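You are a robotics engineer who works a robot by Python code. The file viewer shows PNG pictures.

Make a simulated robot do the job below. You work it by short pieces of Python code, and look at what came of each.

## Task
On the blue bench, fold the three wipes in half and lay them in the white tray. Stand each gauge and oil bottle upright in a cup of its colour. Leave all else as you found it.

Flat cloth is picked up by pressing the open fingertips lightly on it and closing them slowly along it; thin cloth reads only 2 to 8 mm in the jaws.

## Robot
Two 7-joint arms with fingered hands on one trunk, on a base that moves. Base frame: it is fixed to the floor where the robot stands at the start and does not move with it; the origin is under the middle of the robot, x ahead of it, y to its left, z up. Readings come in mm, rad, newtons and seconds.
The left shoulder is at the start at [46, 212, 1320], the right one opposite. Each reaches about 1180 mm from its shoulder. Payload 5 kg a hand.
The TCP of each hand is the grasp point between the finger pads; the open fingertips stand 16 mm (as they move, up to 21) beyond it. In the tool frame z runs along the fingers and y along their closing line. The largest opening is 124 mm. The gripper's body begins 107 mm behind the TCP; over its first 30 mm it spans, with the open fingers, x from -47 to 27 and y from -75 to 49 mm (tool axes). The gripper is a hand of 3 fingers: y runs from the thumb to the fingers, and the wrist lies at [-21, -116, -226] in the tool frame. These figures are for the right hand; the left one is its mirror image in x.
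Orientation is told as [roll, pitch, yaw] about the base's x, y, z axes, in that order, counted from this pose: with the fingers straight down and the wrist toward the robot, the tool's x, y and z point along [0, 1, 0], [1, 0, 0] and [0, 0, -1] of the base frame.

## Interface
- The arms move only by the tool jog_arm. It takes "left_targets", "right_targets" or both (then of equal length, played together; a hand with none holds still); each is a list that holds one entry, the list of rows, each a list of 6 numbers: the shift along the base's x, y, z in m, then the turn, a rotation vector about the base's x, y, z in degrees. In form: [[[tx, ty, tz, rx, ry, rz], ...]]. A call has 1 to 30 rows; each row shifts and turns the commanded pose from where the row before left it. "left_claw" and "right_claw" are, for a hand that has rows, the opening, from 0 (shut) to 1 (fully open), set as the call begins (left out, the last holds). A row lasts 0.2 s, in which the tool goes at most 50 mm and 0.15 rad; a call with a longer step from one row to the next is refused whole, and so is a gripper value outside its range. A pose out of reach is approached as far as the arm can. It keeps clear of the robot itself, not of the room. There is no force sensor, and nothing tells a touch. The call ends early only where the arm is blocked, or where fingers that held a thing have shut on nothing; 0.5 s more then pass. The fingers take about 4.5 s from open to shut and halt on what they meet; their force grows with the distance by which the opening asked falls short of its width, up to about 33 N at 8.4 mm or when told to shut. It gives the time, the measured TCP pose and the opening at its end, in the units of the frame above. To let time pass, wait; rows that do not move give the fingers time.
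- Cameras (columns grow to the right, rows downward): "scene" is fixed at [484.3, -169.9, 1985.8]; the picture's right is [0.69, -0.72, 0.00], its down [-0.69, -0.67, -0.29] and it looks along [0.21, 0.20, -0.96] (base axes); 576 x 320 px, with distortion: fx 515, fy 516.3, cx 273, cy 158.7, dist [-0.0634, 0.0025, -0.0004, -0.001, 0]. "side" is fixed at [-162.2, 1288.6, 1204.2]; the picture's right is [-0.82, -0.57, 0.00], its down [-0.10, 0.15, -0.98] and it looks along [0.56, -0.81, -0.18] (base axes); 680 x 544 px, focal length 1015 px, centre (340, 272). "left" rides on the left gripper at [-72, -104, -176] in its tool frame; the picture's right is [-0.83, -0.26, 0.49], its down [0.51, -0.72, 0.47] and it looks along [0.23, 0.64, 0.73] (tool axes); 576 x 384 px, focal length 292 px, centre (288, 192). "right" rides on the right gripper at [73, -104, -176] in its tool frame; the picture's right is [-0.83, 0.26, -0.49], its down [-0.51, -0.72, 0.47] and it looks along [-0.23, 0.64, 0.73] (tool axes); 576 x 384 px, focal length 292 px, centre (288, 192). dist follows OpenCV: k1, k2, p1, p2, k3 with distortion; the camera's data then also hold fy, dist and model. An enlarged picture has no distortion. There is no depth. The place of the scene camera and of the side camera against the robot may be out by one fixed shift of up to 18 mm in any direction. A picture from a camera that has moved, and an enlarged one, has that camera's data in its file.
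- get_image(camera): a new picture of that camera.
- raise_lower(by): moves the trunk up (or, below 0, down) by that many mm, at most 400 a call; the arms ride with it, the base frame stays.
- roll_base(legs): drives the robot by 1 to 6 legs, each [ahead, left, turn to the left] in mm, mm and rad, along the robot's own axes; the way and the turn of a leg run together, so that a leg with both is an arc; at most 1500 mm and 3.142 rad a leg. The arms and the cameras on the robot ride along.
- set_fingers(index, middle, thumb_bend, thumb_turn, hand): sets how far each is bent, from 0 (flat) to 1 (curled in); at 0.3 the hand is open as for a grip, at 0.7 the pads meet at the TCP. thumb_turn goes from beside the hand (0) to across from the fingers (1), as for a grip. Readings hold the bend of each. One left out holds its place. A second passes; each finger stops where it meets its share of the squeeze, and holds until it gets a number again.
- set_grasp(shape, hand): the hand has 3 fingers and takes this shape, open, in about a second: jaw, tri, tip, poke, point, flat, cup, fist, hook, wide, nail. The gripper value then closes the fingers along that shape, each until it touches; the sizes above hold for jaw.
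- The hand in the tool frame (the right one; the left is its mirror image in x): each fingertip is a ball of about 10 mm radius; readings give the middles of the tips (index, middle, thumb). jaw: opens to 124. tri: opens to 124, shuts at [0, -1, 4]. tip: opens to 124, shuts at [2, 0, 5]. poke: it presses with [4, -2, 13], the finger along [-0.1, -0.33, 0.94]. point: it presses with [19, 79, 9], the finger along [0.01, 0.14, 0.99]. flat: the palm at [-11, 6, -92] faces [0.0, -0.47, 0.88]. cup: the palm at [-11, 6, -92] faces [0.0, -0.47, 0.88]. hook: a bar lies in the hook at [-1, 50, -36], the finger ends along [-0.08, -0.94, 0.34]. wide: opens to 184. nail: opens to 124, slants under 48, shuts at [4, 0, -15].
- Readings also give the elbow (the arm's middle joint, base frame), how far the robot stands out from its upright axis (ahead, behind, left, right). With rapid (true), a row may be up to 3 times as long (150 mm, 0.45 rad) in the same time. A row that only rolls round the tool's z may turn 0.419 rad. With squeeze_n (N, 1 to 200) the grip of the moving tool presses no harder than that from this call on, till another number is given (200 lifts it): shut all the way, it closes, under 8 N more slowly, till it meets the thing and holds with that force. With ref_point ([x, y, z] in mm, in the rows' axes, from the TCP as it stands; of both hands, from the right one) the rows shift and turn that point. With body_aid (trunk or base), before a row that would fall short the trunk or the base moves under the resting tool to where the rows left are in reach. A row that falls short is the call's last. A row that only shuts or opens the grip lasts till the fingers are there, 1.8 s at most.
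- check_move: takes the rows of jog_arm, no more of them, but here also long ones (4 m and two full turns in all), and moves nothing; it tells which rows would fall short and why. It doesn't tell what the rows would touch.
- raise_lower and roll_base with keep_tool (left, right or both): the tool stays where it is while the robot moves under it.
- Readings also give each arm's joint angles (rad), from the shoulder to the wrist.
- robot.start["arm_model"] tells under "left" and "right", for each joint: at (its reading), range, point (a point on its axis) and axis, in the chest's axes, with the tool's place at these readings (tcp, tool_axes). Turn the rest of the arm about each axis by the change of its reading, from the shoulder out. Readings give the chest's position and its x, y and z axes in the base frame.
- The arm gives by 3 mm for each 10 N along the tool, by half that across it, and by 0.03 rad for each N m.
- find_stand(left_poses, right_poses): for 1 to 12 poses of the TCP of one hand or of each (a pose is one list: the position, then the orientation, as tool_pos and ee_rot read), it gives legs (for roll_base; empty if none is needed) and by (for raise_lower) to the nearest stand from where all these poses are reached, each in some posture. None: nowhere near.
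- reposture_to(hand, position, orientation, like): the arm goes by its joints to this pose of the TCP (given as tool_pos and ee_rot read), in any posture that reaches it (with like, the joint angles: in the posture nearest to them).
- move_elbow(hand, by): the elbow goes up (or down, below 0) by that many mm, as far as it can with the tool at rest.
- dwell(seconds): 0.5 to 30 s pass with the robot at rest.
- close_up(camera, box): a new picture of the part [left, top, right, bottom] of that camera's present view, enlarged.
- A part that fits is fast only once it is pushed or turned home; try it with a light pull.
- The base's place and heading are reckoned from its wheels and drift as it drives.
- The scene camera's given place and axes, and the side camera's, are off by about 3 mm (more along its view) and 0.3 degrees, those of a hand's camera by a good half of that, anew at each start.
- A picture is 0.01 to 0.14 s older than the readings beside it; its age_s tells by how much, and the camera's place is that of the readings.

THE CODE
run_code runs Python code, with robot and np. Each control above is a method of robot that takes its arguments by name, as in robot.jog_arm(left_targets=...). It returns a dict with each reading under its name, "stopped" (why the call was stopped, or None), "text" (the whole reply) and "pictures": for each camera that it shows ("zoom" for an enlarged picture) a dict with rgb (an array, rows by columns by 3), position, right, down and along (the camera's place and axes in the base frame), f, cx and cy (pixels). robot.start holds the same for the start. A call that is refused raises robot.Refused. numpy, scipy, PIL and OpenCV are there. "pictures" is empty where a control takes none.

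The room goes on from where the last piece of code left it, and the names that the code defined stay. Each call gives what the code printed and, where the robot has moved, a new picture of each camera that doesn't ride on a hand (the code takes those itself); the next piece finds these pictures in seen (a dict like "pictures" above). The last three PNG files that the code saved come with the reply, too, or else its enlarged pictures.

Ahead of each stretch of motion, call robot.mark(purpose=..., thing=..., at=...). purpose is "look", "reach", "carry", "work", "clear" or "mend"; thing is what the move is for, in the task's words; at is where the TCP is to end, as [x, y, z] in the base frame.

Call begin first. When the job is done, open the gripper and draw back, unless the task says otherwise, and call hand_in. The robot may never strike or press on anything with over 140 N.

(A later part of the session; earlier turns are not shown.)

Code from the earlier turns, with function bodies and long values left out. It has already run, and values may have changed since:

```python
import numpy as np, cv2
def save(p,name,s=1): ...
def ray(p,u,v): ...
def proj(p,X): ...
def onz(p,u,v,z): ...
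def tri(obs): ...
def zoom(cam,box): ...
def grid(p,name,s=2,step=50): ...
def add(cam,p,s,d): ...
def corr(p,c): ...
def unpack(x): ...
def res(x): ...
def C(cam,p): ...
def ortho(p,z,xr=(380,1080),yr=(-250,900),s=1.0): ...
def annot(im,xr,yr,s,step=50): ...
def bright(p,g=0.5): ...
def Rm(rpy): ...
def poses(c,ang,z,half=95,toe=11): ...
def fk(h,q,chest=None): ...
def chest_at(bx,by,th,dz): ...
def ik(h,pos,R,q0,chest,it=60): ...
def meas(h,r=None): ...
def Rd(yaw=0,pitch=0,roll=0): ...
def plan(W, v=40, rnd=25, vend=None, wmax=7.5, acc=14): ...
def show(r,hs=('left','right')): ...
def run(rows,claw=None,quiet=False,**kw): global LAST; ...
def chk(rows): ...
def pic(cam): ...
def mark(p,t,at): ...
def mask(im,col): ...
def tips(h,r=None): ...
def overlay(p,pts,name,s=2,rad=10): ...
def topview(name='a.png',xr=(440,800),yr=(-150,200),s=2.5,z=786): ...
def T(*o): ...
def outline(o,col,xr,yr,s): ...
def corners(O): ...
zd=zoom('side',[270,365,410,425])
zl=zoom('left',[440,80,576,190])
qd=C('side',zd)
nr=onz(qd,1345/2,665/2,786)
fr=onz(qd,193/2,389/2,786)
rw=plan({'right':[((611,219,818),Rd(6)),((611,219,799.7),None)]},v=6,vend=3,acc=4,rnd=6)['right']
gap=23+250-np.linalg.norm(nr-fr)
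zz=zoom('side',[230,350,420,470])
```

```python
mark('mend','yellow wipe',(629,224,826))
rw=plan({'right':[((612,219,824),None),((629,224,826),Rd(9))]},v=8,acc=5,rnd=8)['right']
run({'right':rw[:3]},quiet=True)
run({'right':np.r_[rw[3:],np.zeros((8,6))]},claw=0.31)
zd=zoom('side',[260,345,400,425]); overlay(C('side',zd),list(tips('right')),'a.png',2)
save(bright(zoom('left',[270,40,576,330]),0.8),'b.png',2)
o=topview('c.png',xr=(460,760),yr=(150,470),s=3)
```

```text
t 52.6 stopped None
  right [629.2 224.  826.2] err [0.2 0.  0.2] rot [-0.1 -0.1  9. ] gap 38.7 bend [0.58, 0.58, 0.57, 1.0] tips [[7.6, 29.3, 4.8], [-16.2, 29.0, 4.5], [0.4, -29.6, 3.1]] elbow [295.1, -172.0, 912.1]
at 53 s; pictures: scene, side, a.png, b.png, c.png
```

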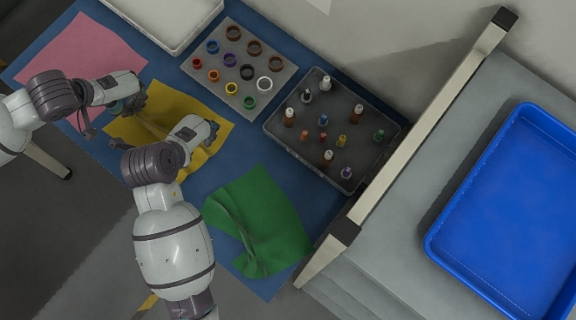

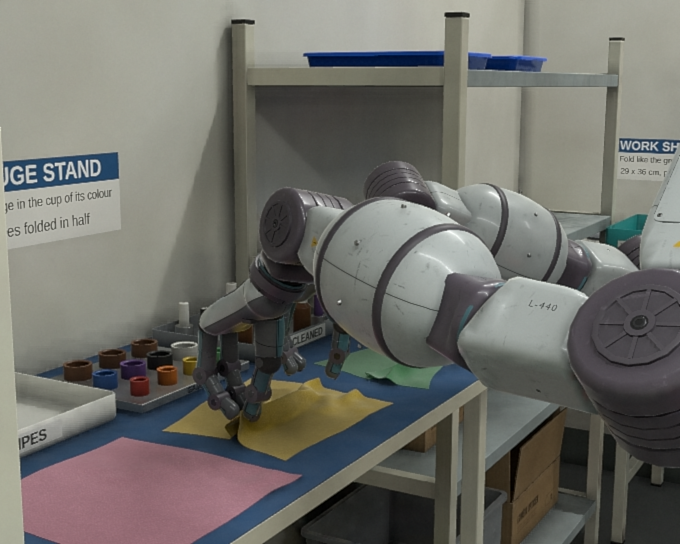

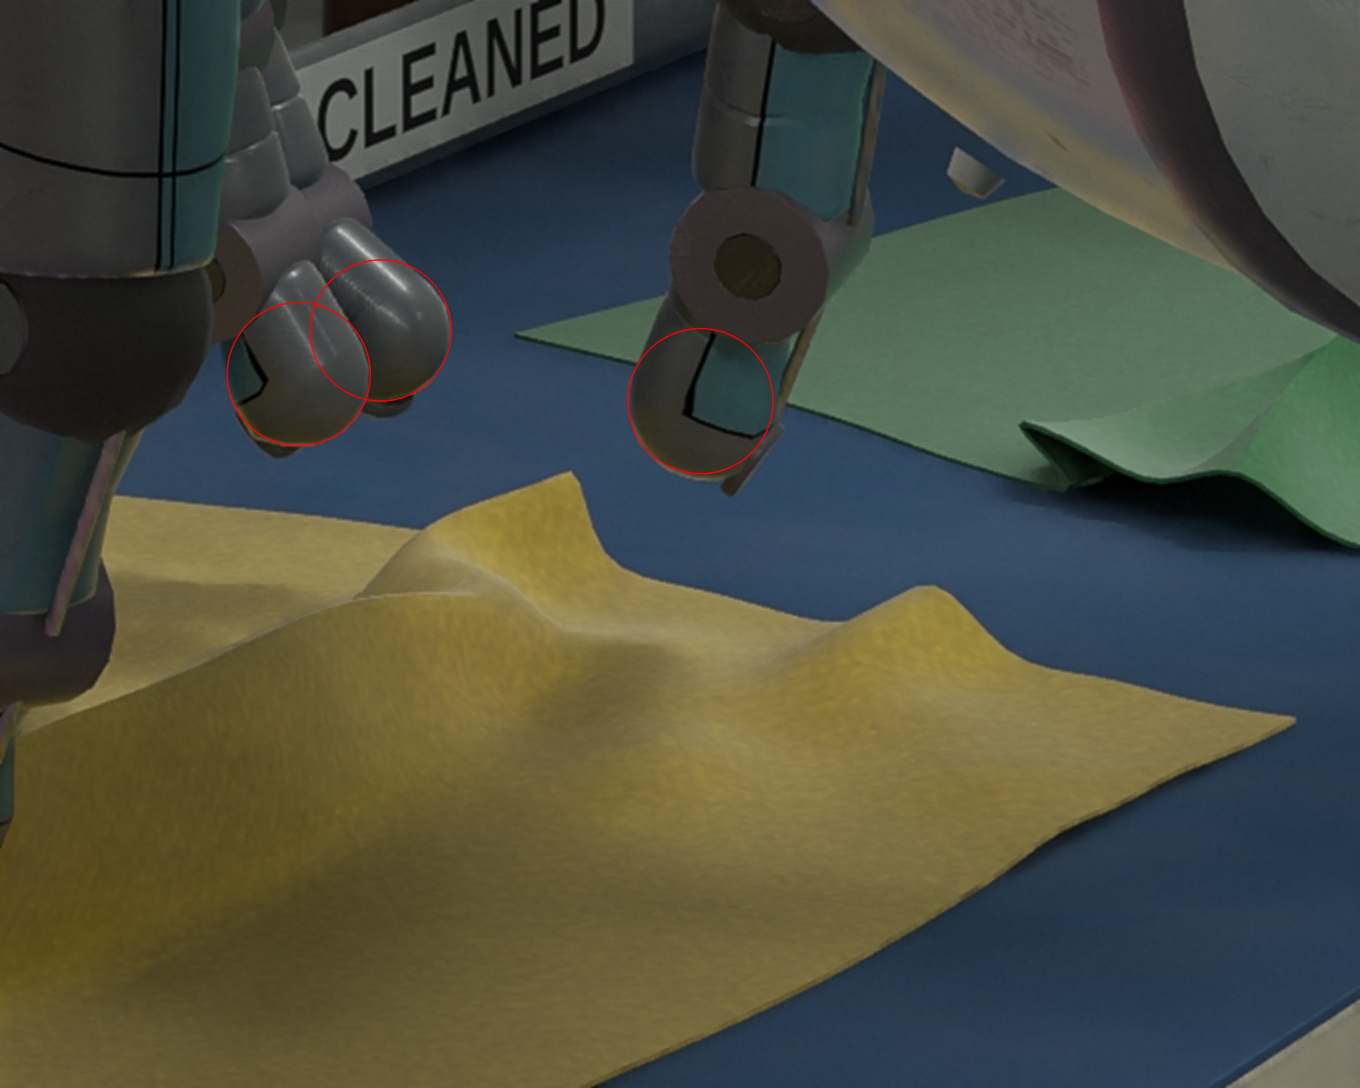

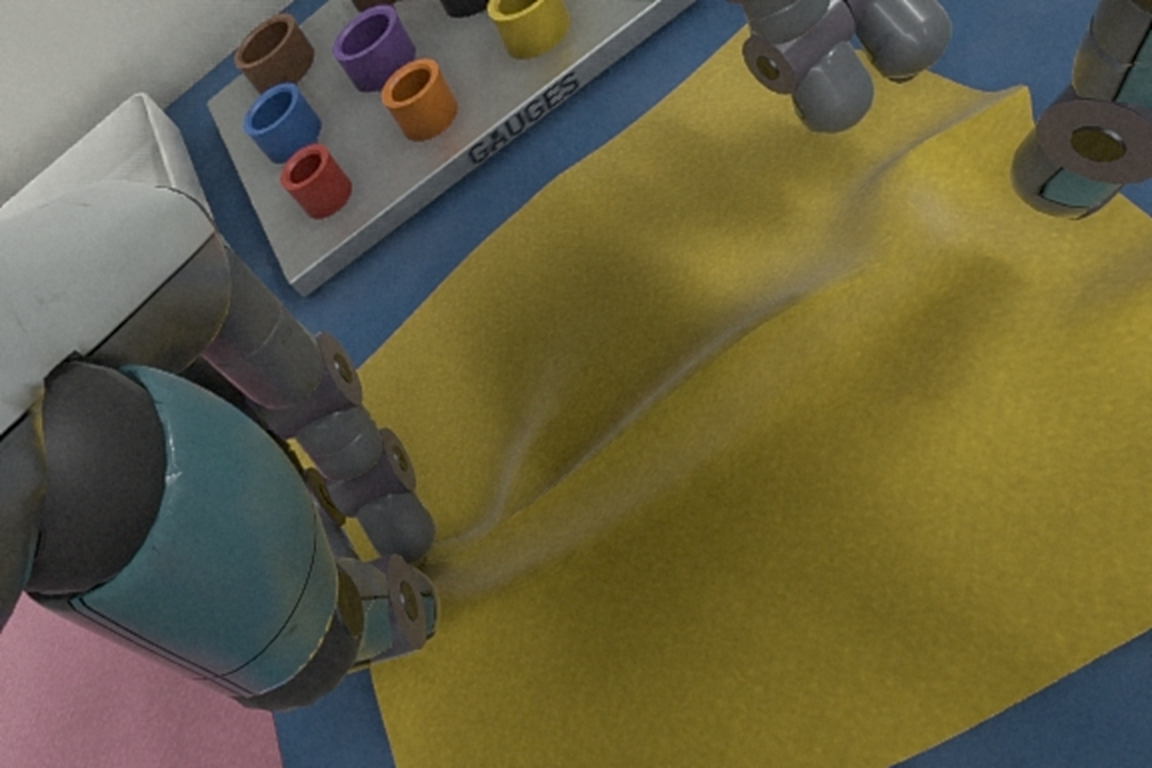

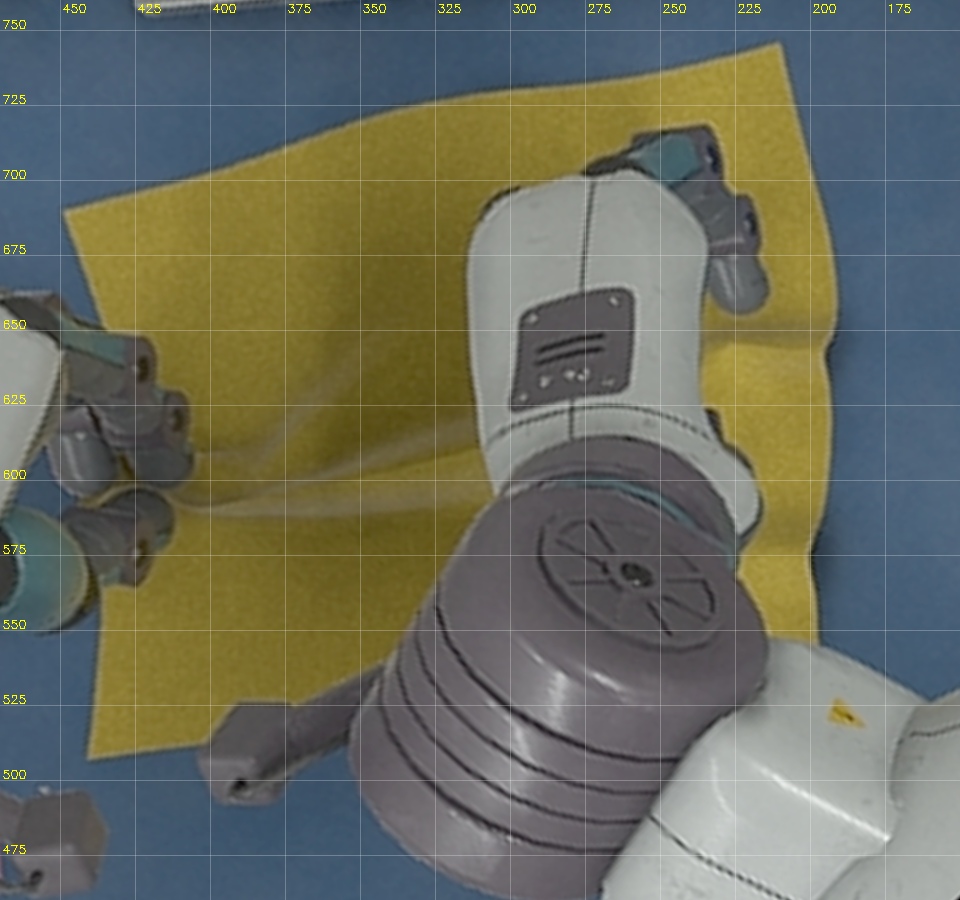

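```python
mark('reach','yellow wipe',(627,224,799))
run(plan({'right':[((627,224,799),Rd(9,-1.3))]},v=6,vend=3,acc=4),claw=0.24)
zd=zoom('side',[260,345,400,425]); save(zd,'a.png',2)
save(bright(zoom('left',[400,30,576,200]),0.8),'b.png',2)
```

```text
t 54.3 stopped None
  right [627.2 223.7 801.5] err [ 0.2 -0.3  2.5] rot [-0.1 -1.1  9.1] gap 28.8 bend [0.6, 0.6, 0.61, 1.0] tips [[7.6, 24.2, 5.7], [-16.1, 25.0, 4.4], [-0.5, -24.8, 3.8]] elbow [287.0, -179.0, 907.1]
at 54 s; pictures: scene, side, a.png, b.png
```

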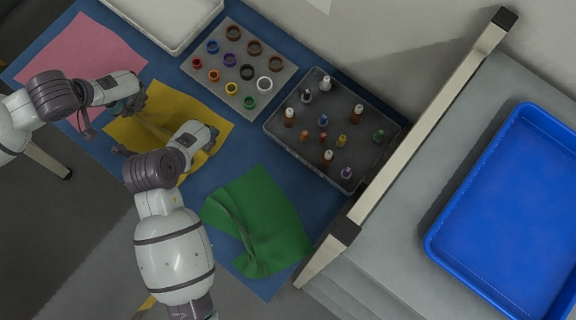

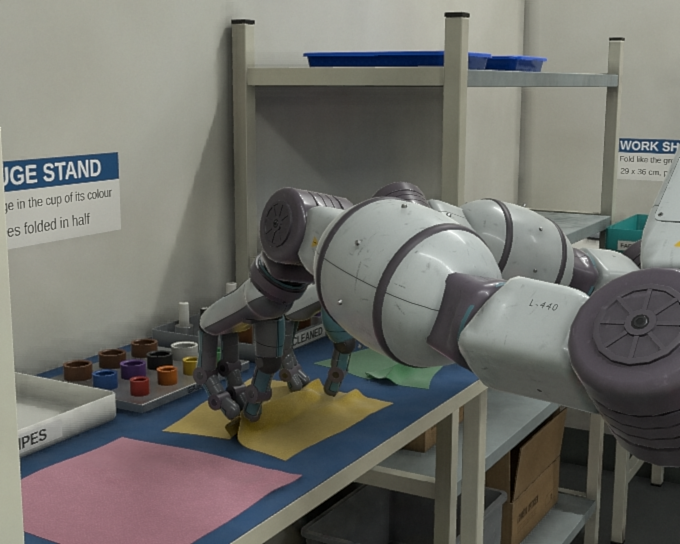

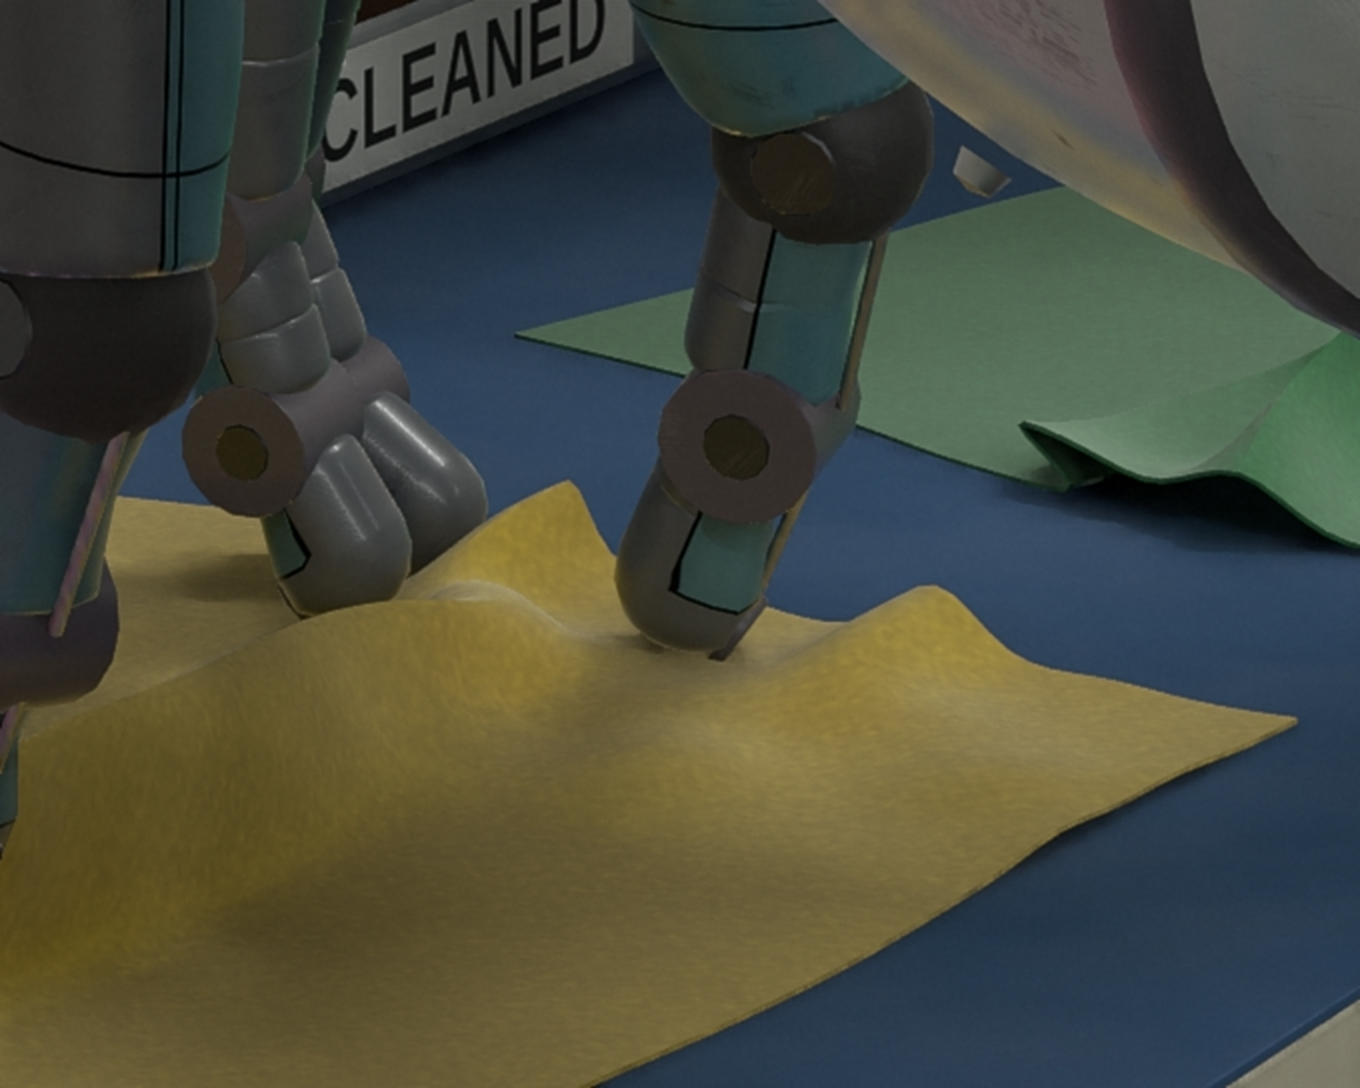

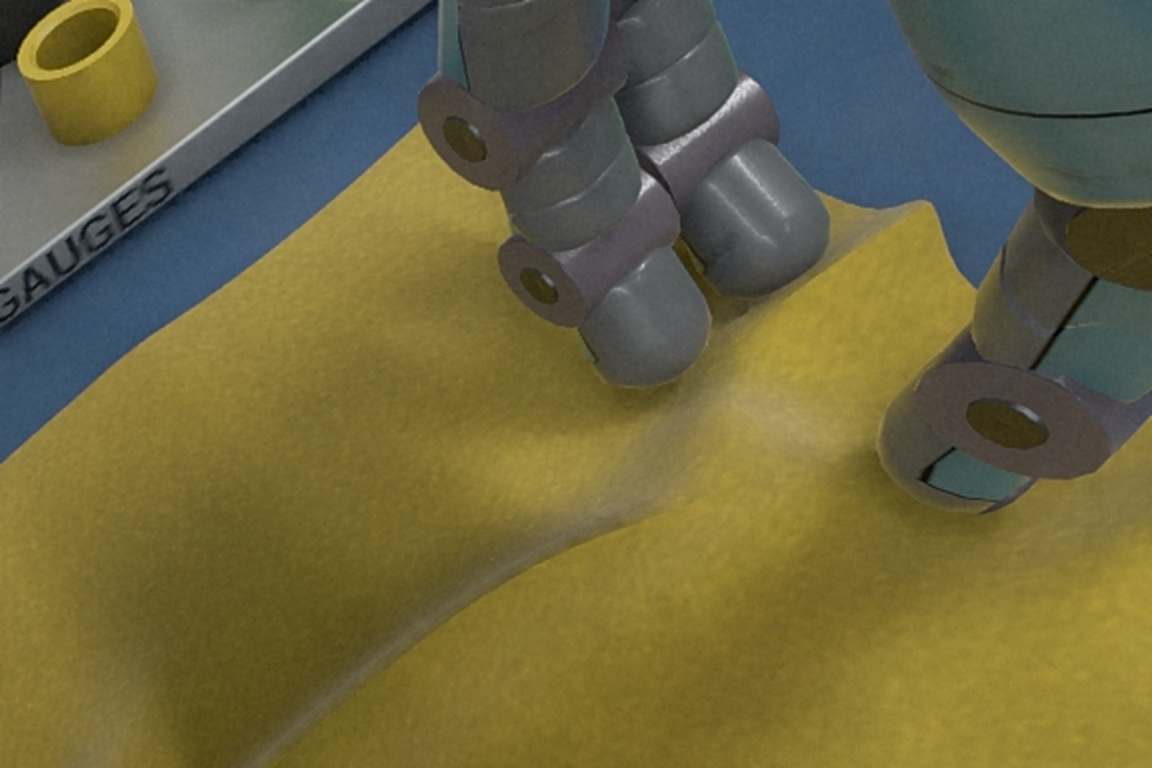

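```python
mark('work','yellow wipe',(627,224,799))
r=robot.set_fingers(hand='right',index=0.66,middle=0.66,thumb_bend=0.66); LAST=r; show(r,['right'])
zd=zoom('side',[260,345,400,425]); save(zd,'a.png',2)
save(bright(zoom('left',[400,30,576,200]),0.8),'b.png',2)
```

```text
t 55.2 stopped None
  right [626.2 223.8 801.4] err [-0.8 -0.2  2.4] rot [ 0.  -1.1  9.1] gap 16.2 bend [0.66, 0.66, 0.68, 1.0] tips [[7.8, 15.4, 4.8], [-15.9, 15.9, 5.3], [1.4, -15.1, 3.9]] elbow [287.0, -179.0, 907.1]
at 55 s; pictures: scene, side, a.png, b.png
```

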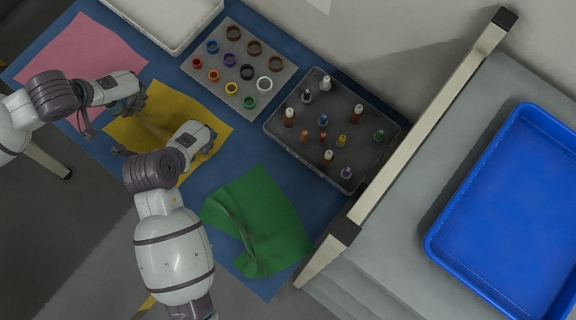

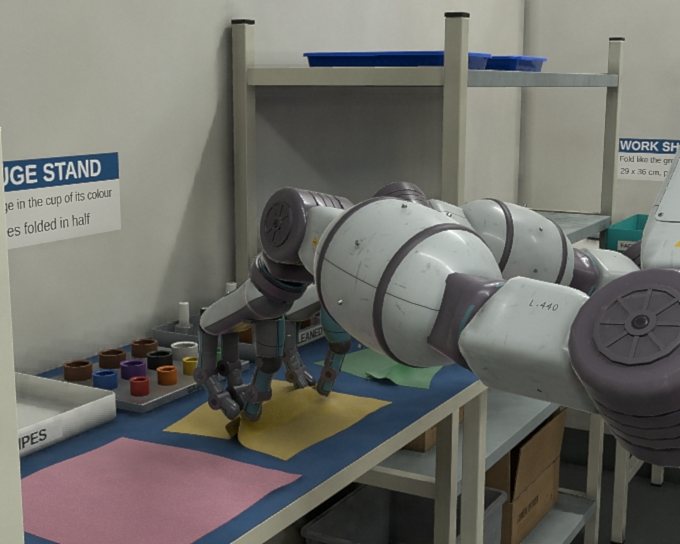

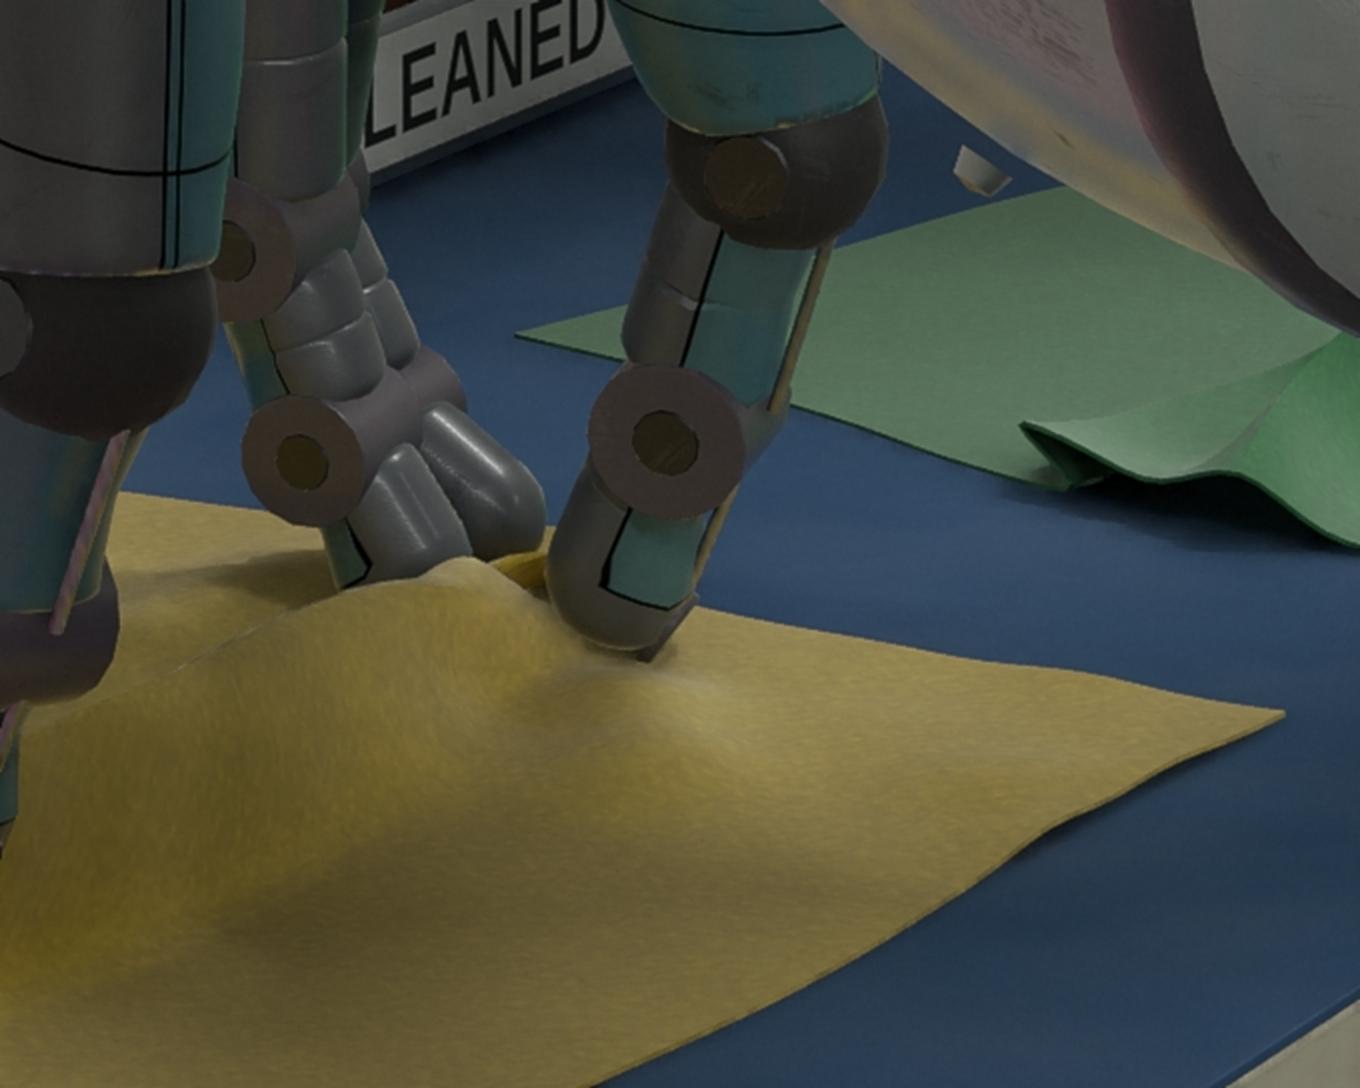

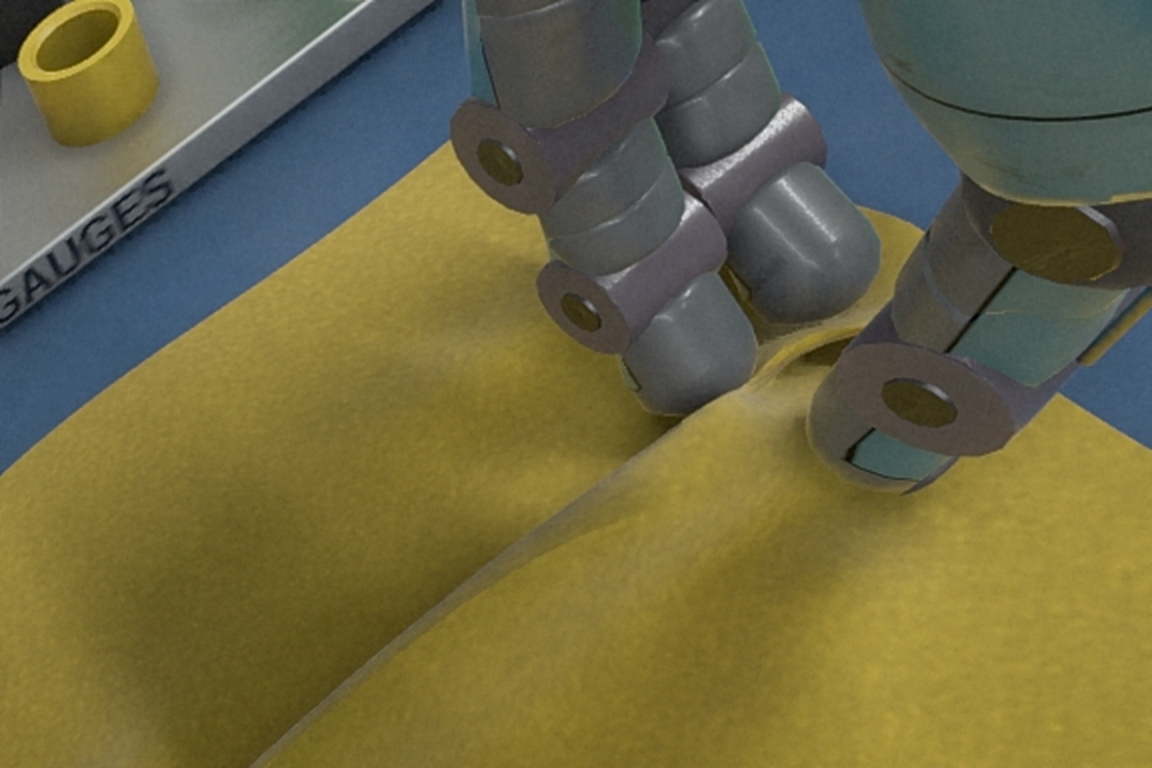

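```python
mark('mend','yellow wipe',(625,241,800.5))
rw=plan({'right':[((626.5,224,806),None),((624,241,806),Rd(13,-1)),((624,241,800.3),None)]},v=6,vend=3,acc=4,rnd=4)
r=chk(rw)
if 'every row is in reach' in r['text']:
    run(rw)
    zd=zoom('side',[260,345,400,425]); save(zd,'a.png',2)
    save(bright(zoom('left',[400,30,576,200]),0.8),'b.png',2)
```

```text
6 rows: every row is in reach
right fingertips at the last pose, as now bent (base frame): [[637.0, 252.0, 796.0], [644.0, 229.0, 796.0], [610.0, 239.0, 796.0]]
t 57.4 stopped None
  right [624.1 241.1 801.2] err [0.1 0.1 0.9] rot [ 0.1 -0.9 13.2] gap 13.8 bend [0.66, 0.66, 0.68, 1.0] tips [[7.8, 15.4, 4.8], [-15.9, 15.9, 5.3], [1.5, -12.0, 3.4]] elbow [290.9, -173.1, 910.0]
at 57 s; pictures: scene, side, a.png, b.png
```

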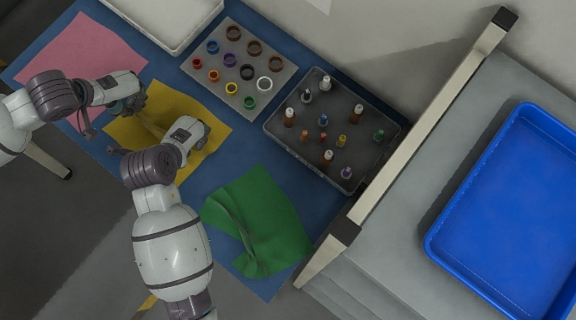

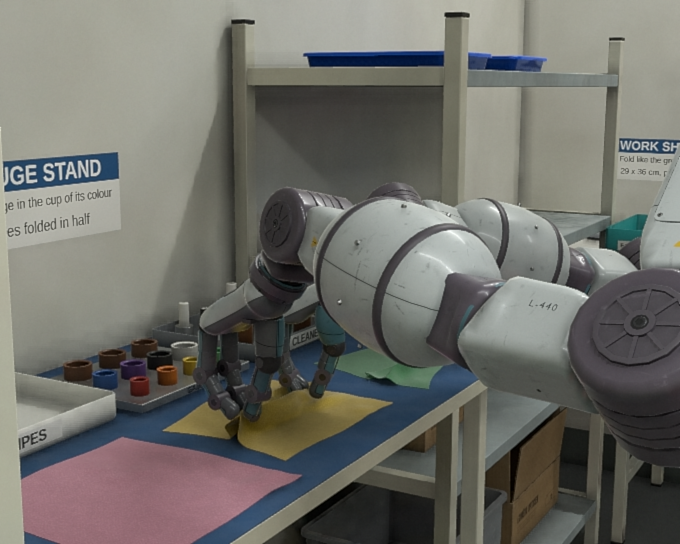

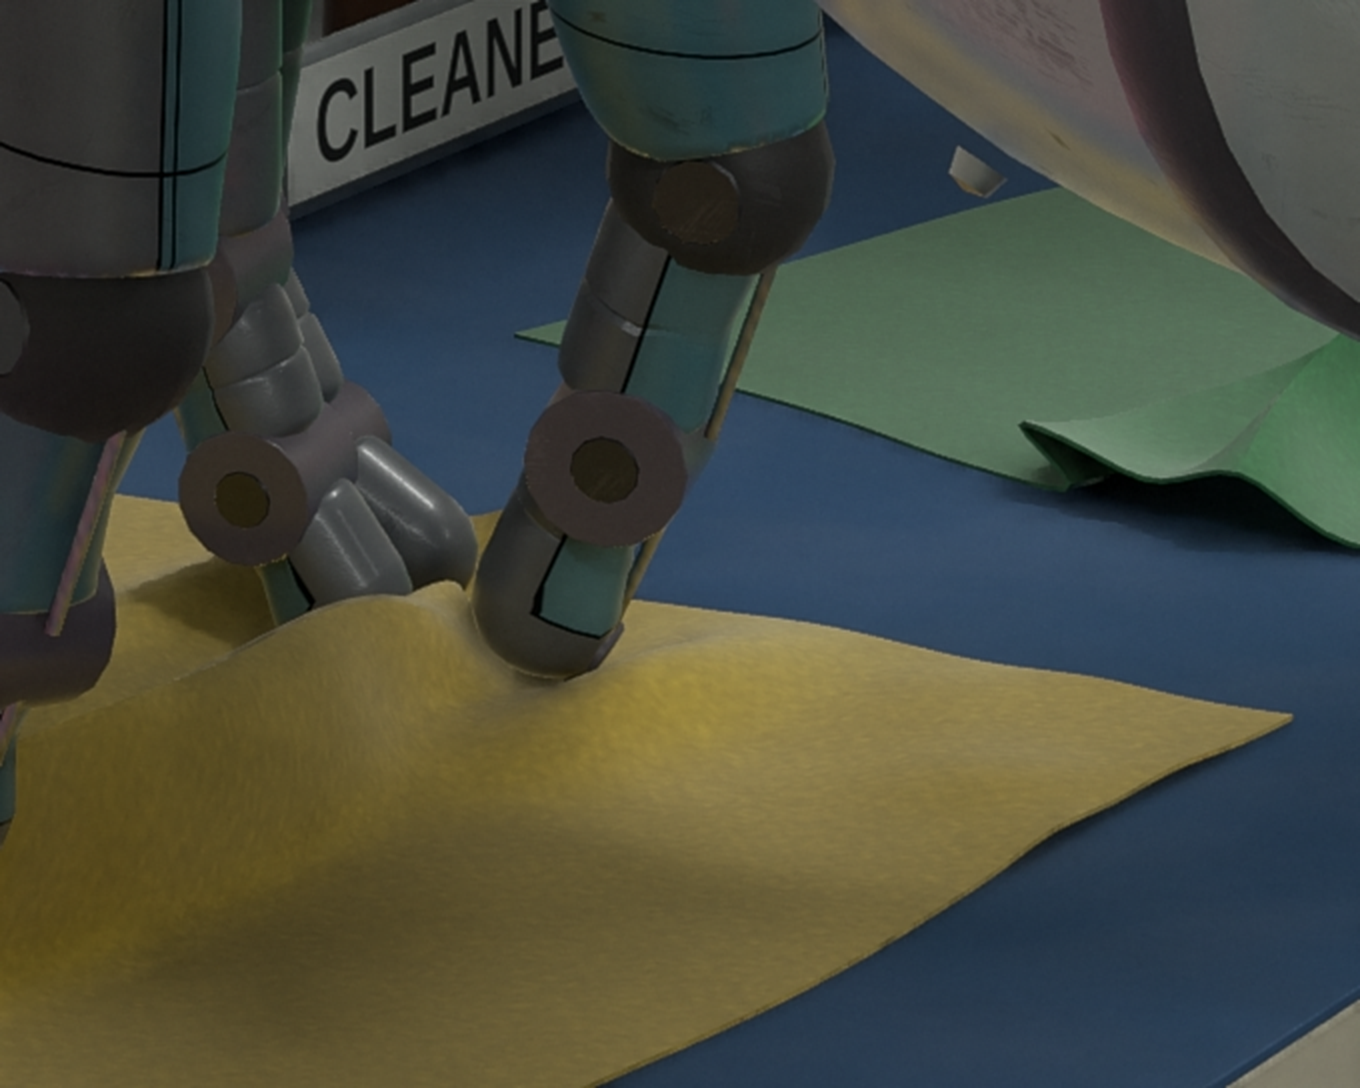

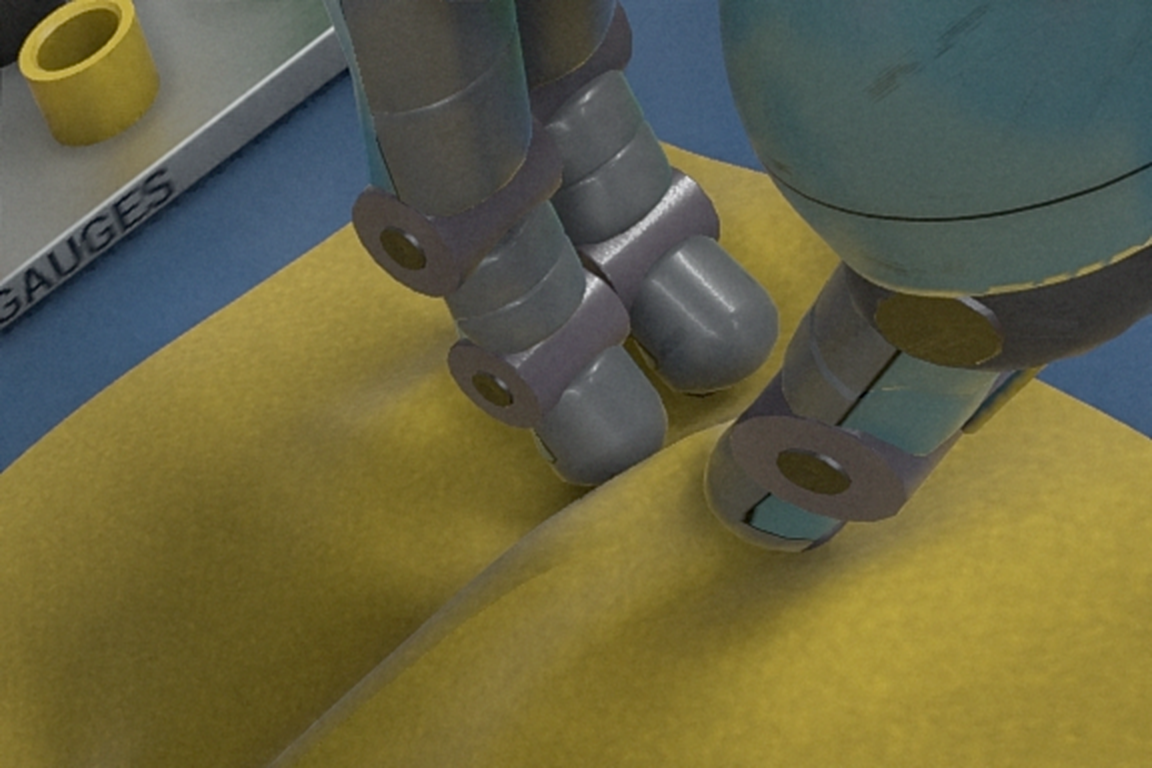

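```python
mark('work','yellow wipe',(624,241,800.5))
r=robot.set_fingers(hand='right',index=0.725,middle=0.725,thumb_bend=0.725); LAST=r; show(r)
zd=zoom('side',[260,345,400,425]); save(zd,'a.png',1.5)
save(bright(zoom('left',[400,30,576,200]),0.8),'b.png',2)
```

```text
t 58.3 stopped None
  left [594.5 406.4 821.9] err [ 0.   0.4 -0.1] rot [-0.2 -0.1 -0.9] gap 5.8 bend [0.71, 0.72, 0.69, 1.0] tips [[-9.1, 8.0, 2.8], [15.0, 5.7, 0.7], [-0.9, -11.4, 2.0]] elbow [58.2, 557.9, 988.9]
  right [624.1 241.1 801.1] err [0.1 0.1 0.8] rot [ 0.1 -0.9 13.2] gap 5.1 bend [0.7, 0.72, 0.71, 1.0] tips [[8.6, 8.5, 4.1], [-15.6, 3.3, 0.9], [2.5, -9.9, 3.8]] elbow [290.9, -173.1, 910.0]
at 58 s; pictures: scene, side, a.png, b.png
```

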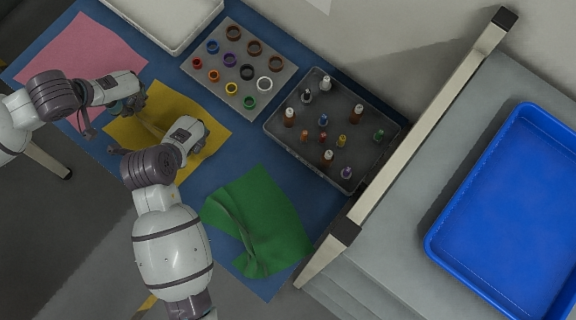

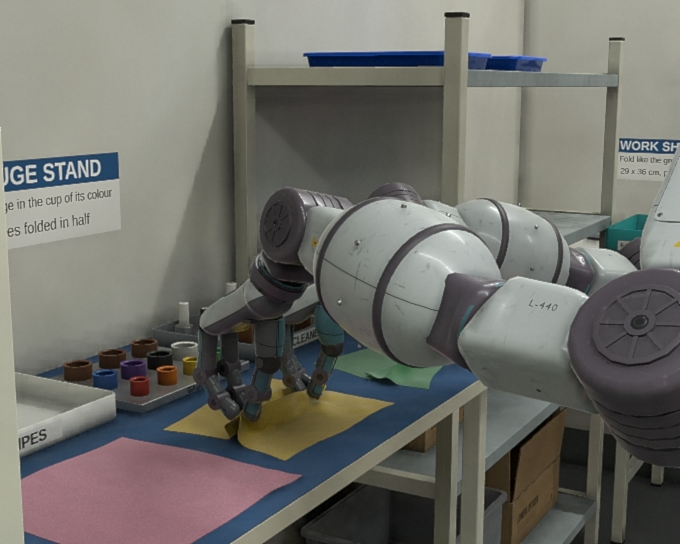

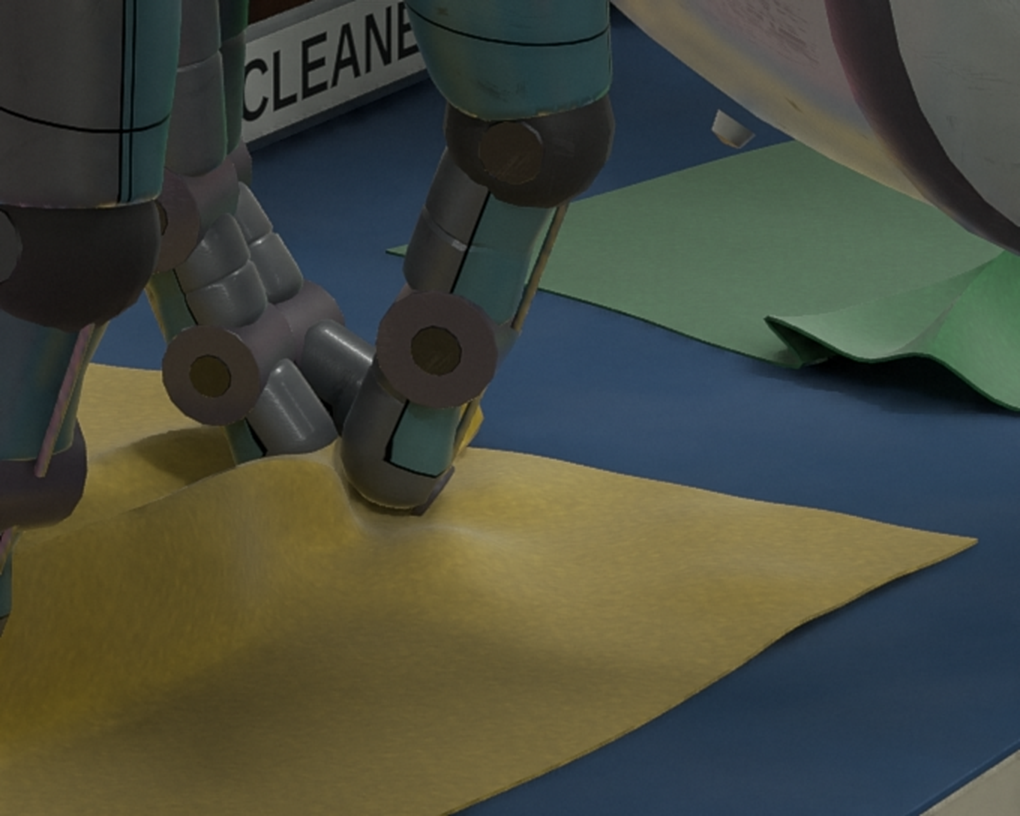

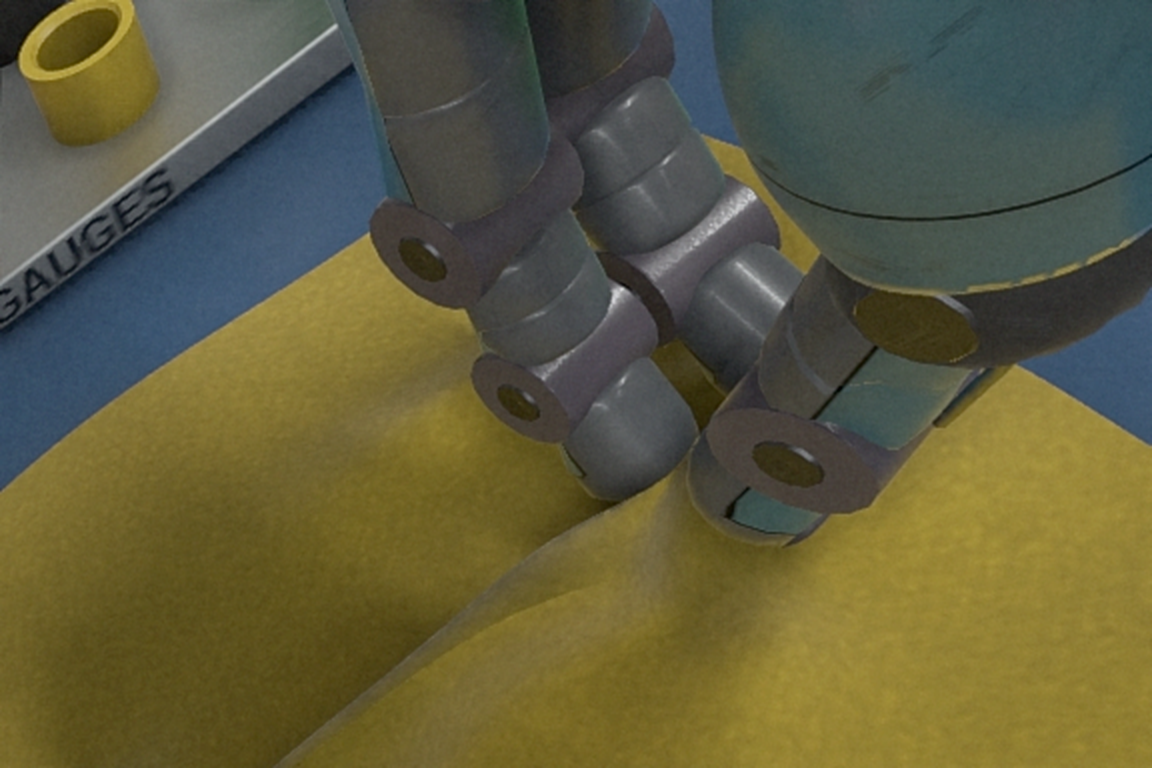

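```python
mark('work','yellow wipe',(622,241,850))
try: run(plan({'left':[((597,406,850),Rd(-2))],'right':[((622,241,850),Rd(14))]},v=10,acc=4))
except RuntimeError: pass
zz=zoom('side',[180,320,420,470]); save(bright(zz,.8),'a.png',1.5)
save(bright(zoom('left',[270,40,576,330]),0.8),'b.png',1.5)
```

```text
t 60.2 stopped None
  left [597.9 406.  849.9] err [ 0.9  0.  -0.1] rot [-0.2 -0.1 -2. ] gap 5.8 bend [0.71, 0.72, 0.69, 1.0] tips [[-9.1, 8.0, 2.8], [15.0, 5.7, 0.7], [-0.9, -11.4, 2.0]] elbow [67.1, 566.9, 998.7]
  right [622.  240.3 849.6] err [ 0.  -0.7 -0.4] rot [ 0.   0.2 14.1] gap 5.1 bend [0.71, 0.72, 0.7, 1.0] tips [[8.7, 7.6, 3.5], [-15.6, 3.3, 0.9], [2.6, -11.1, 3.6]] elbow [307.0, -167.1, 920.8]
at 60 s; pictures: scene, side, a.png, b.png
```

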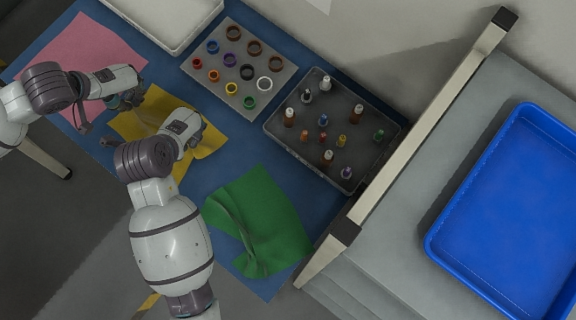

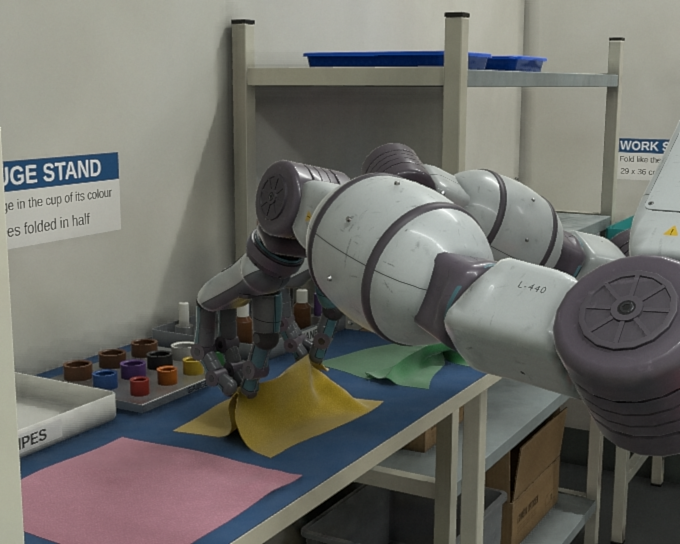

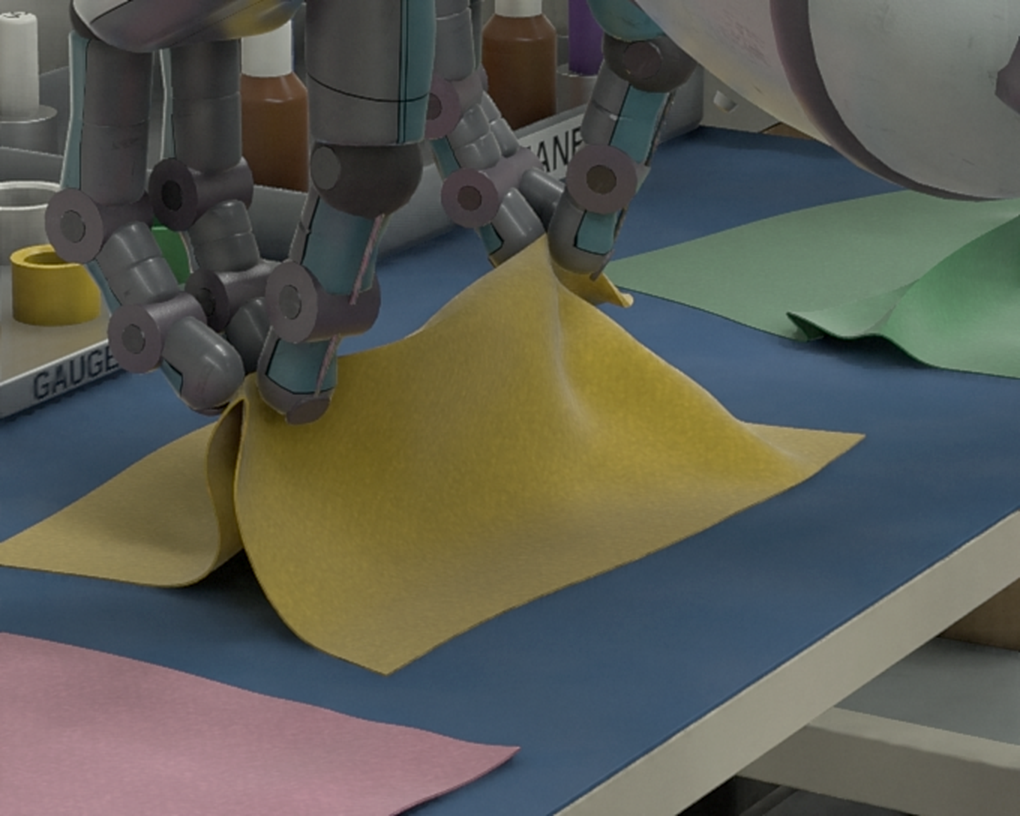

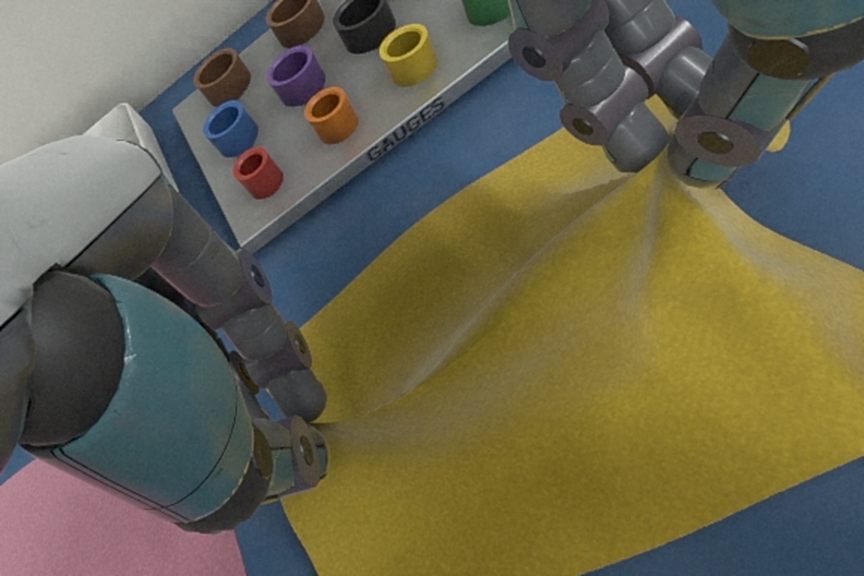

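```python
mark('work','yellow wipe',(620,238,975))
try: run(plan({'left':[((600,407,975),Rd(-2))],'right':[((620,238,975),Rd(14))]},v=22,acc=6))
except RuntimeError: pass
zz=zoom('side',[170,240,410,440]); save(bright(zz,.8),'a.png',1.5)
save(bright(pic('left'),0.8),'b.png',1.5); save(bright(pic('right'),0.8),'c.png',1.5)
```

```text
t 62.5 stopped None
  left [600.2 407.4 974.2] err [ 0.2  0.4 -0.8] rot [-0.2 -0.1 -2. ] gap 5.8 bend [0.71, 0.72, 0.69, 1.0] tips [[-9.1, 8.0, 2.8], [15.0, 5.7, 0.7], [-0.9, -11.4, 2.0]] elbow [105.0, 597.1, 1040.9]
  right [620.4 237.6 974.8] err [ 0.4 -0.4 -0.2] rot [ 0.1  0.2 14.1] gap 5.0 bend [0.71, 0.72, 0.7, 1.0] tips [[8.7, 7.6, 3.5], [-15.6, 3.3, 0.9], [1.1, -10.8, 3.1]] elbow [378.9, -169.9, 978.0]
at 63 s; pictures: scene, side, a.png, b.png, c.png
```

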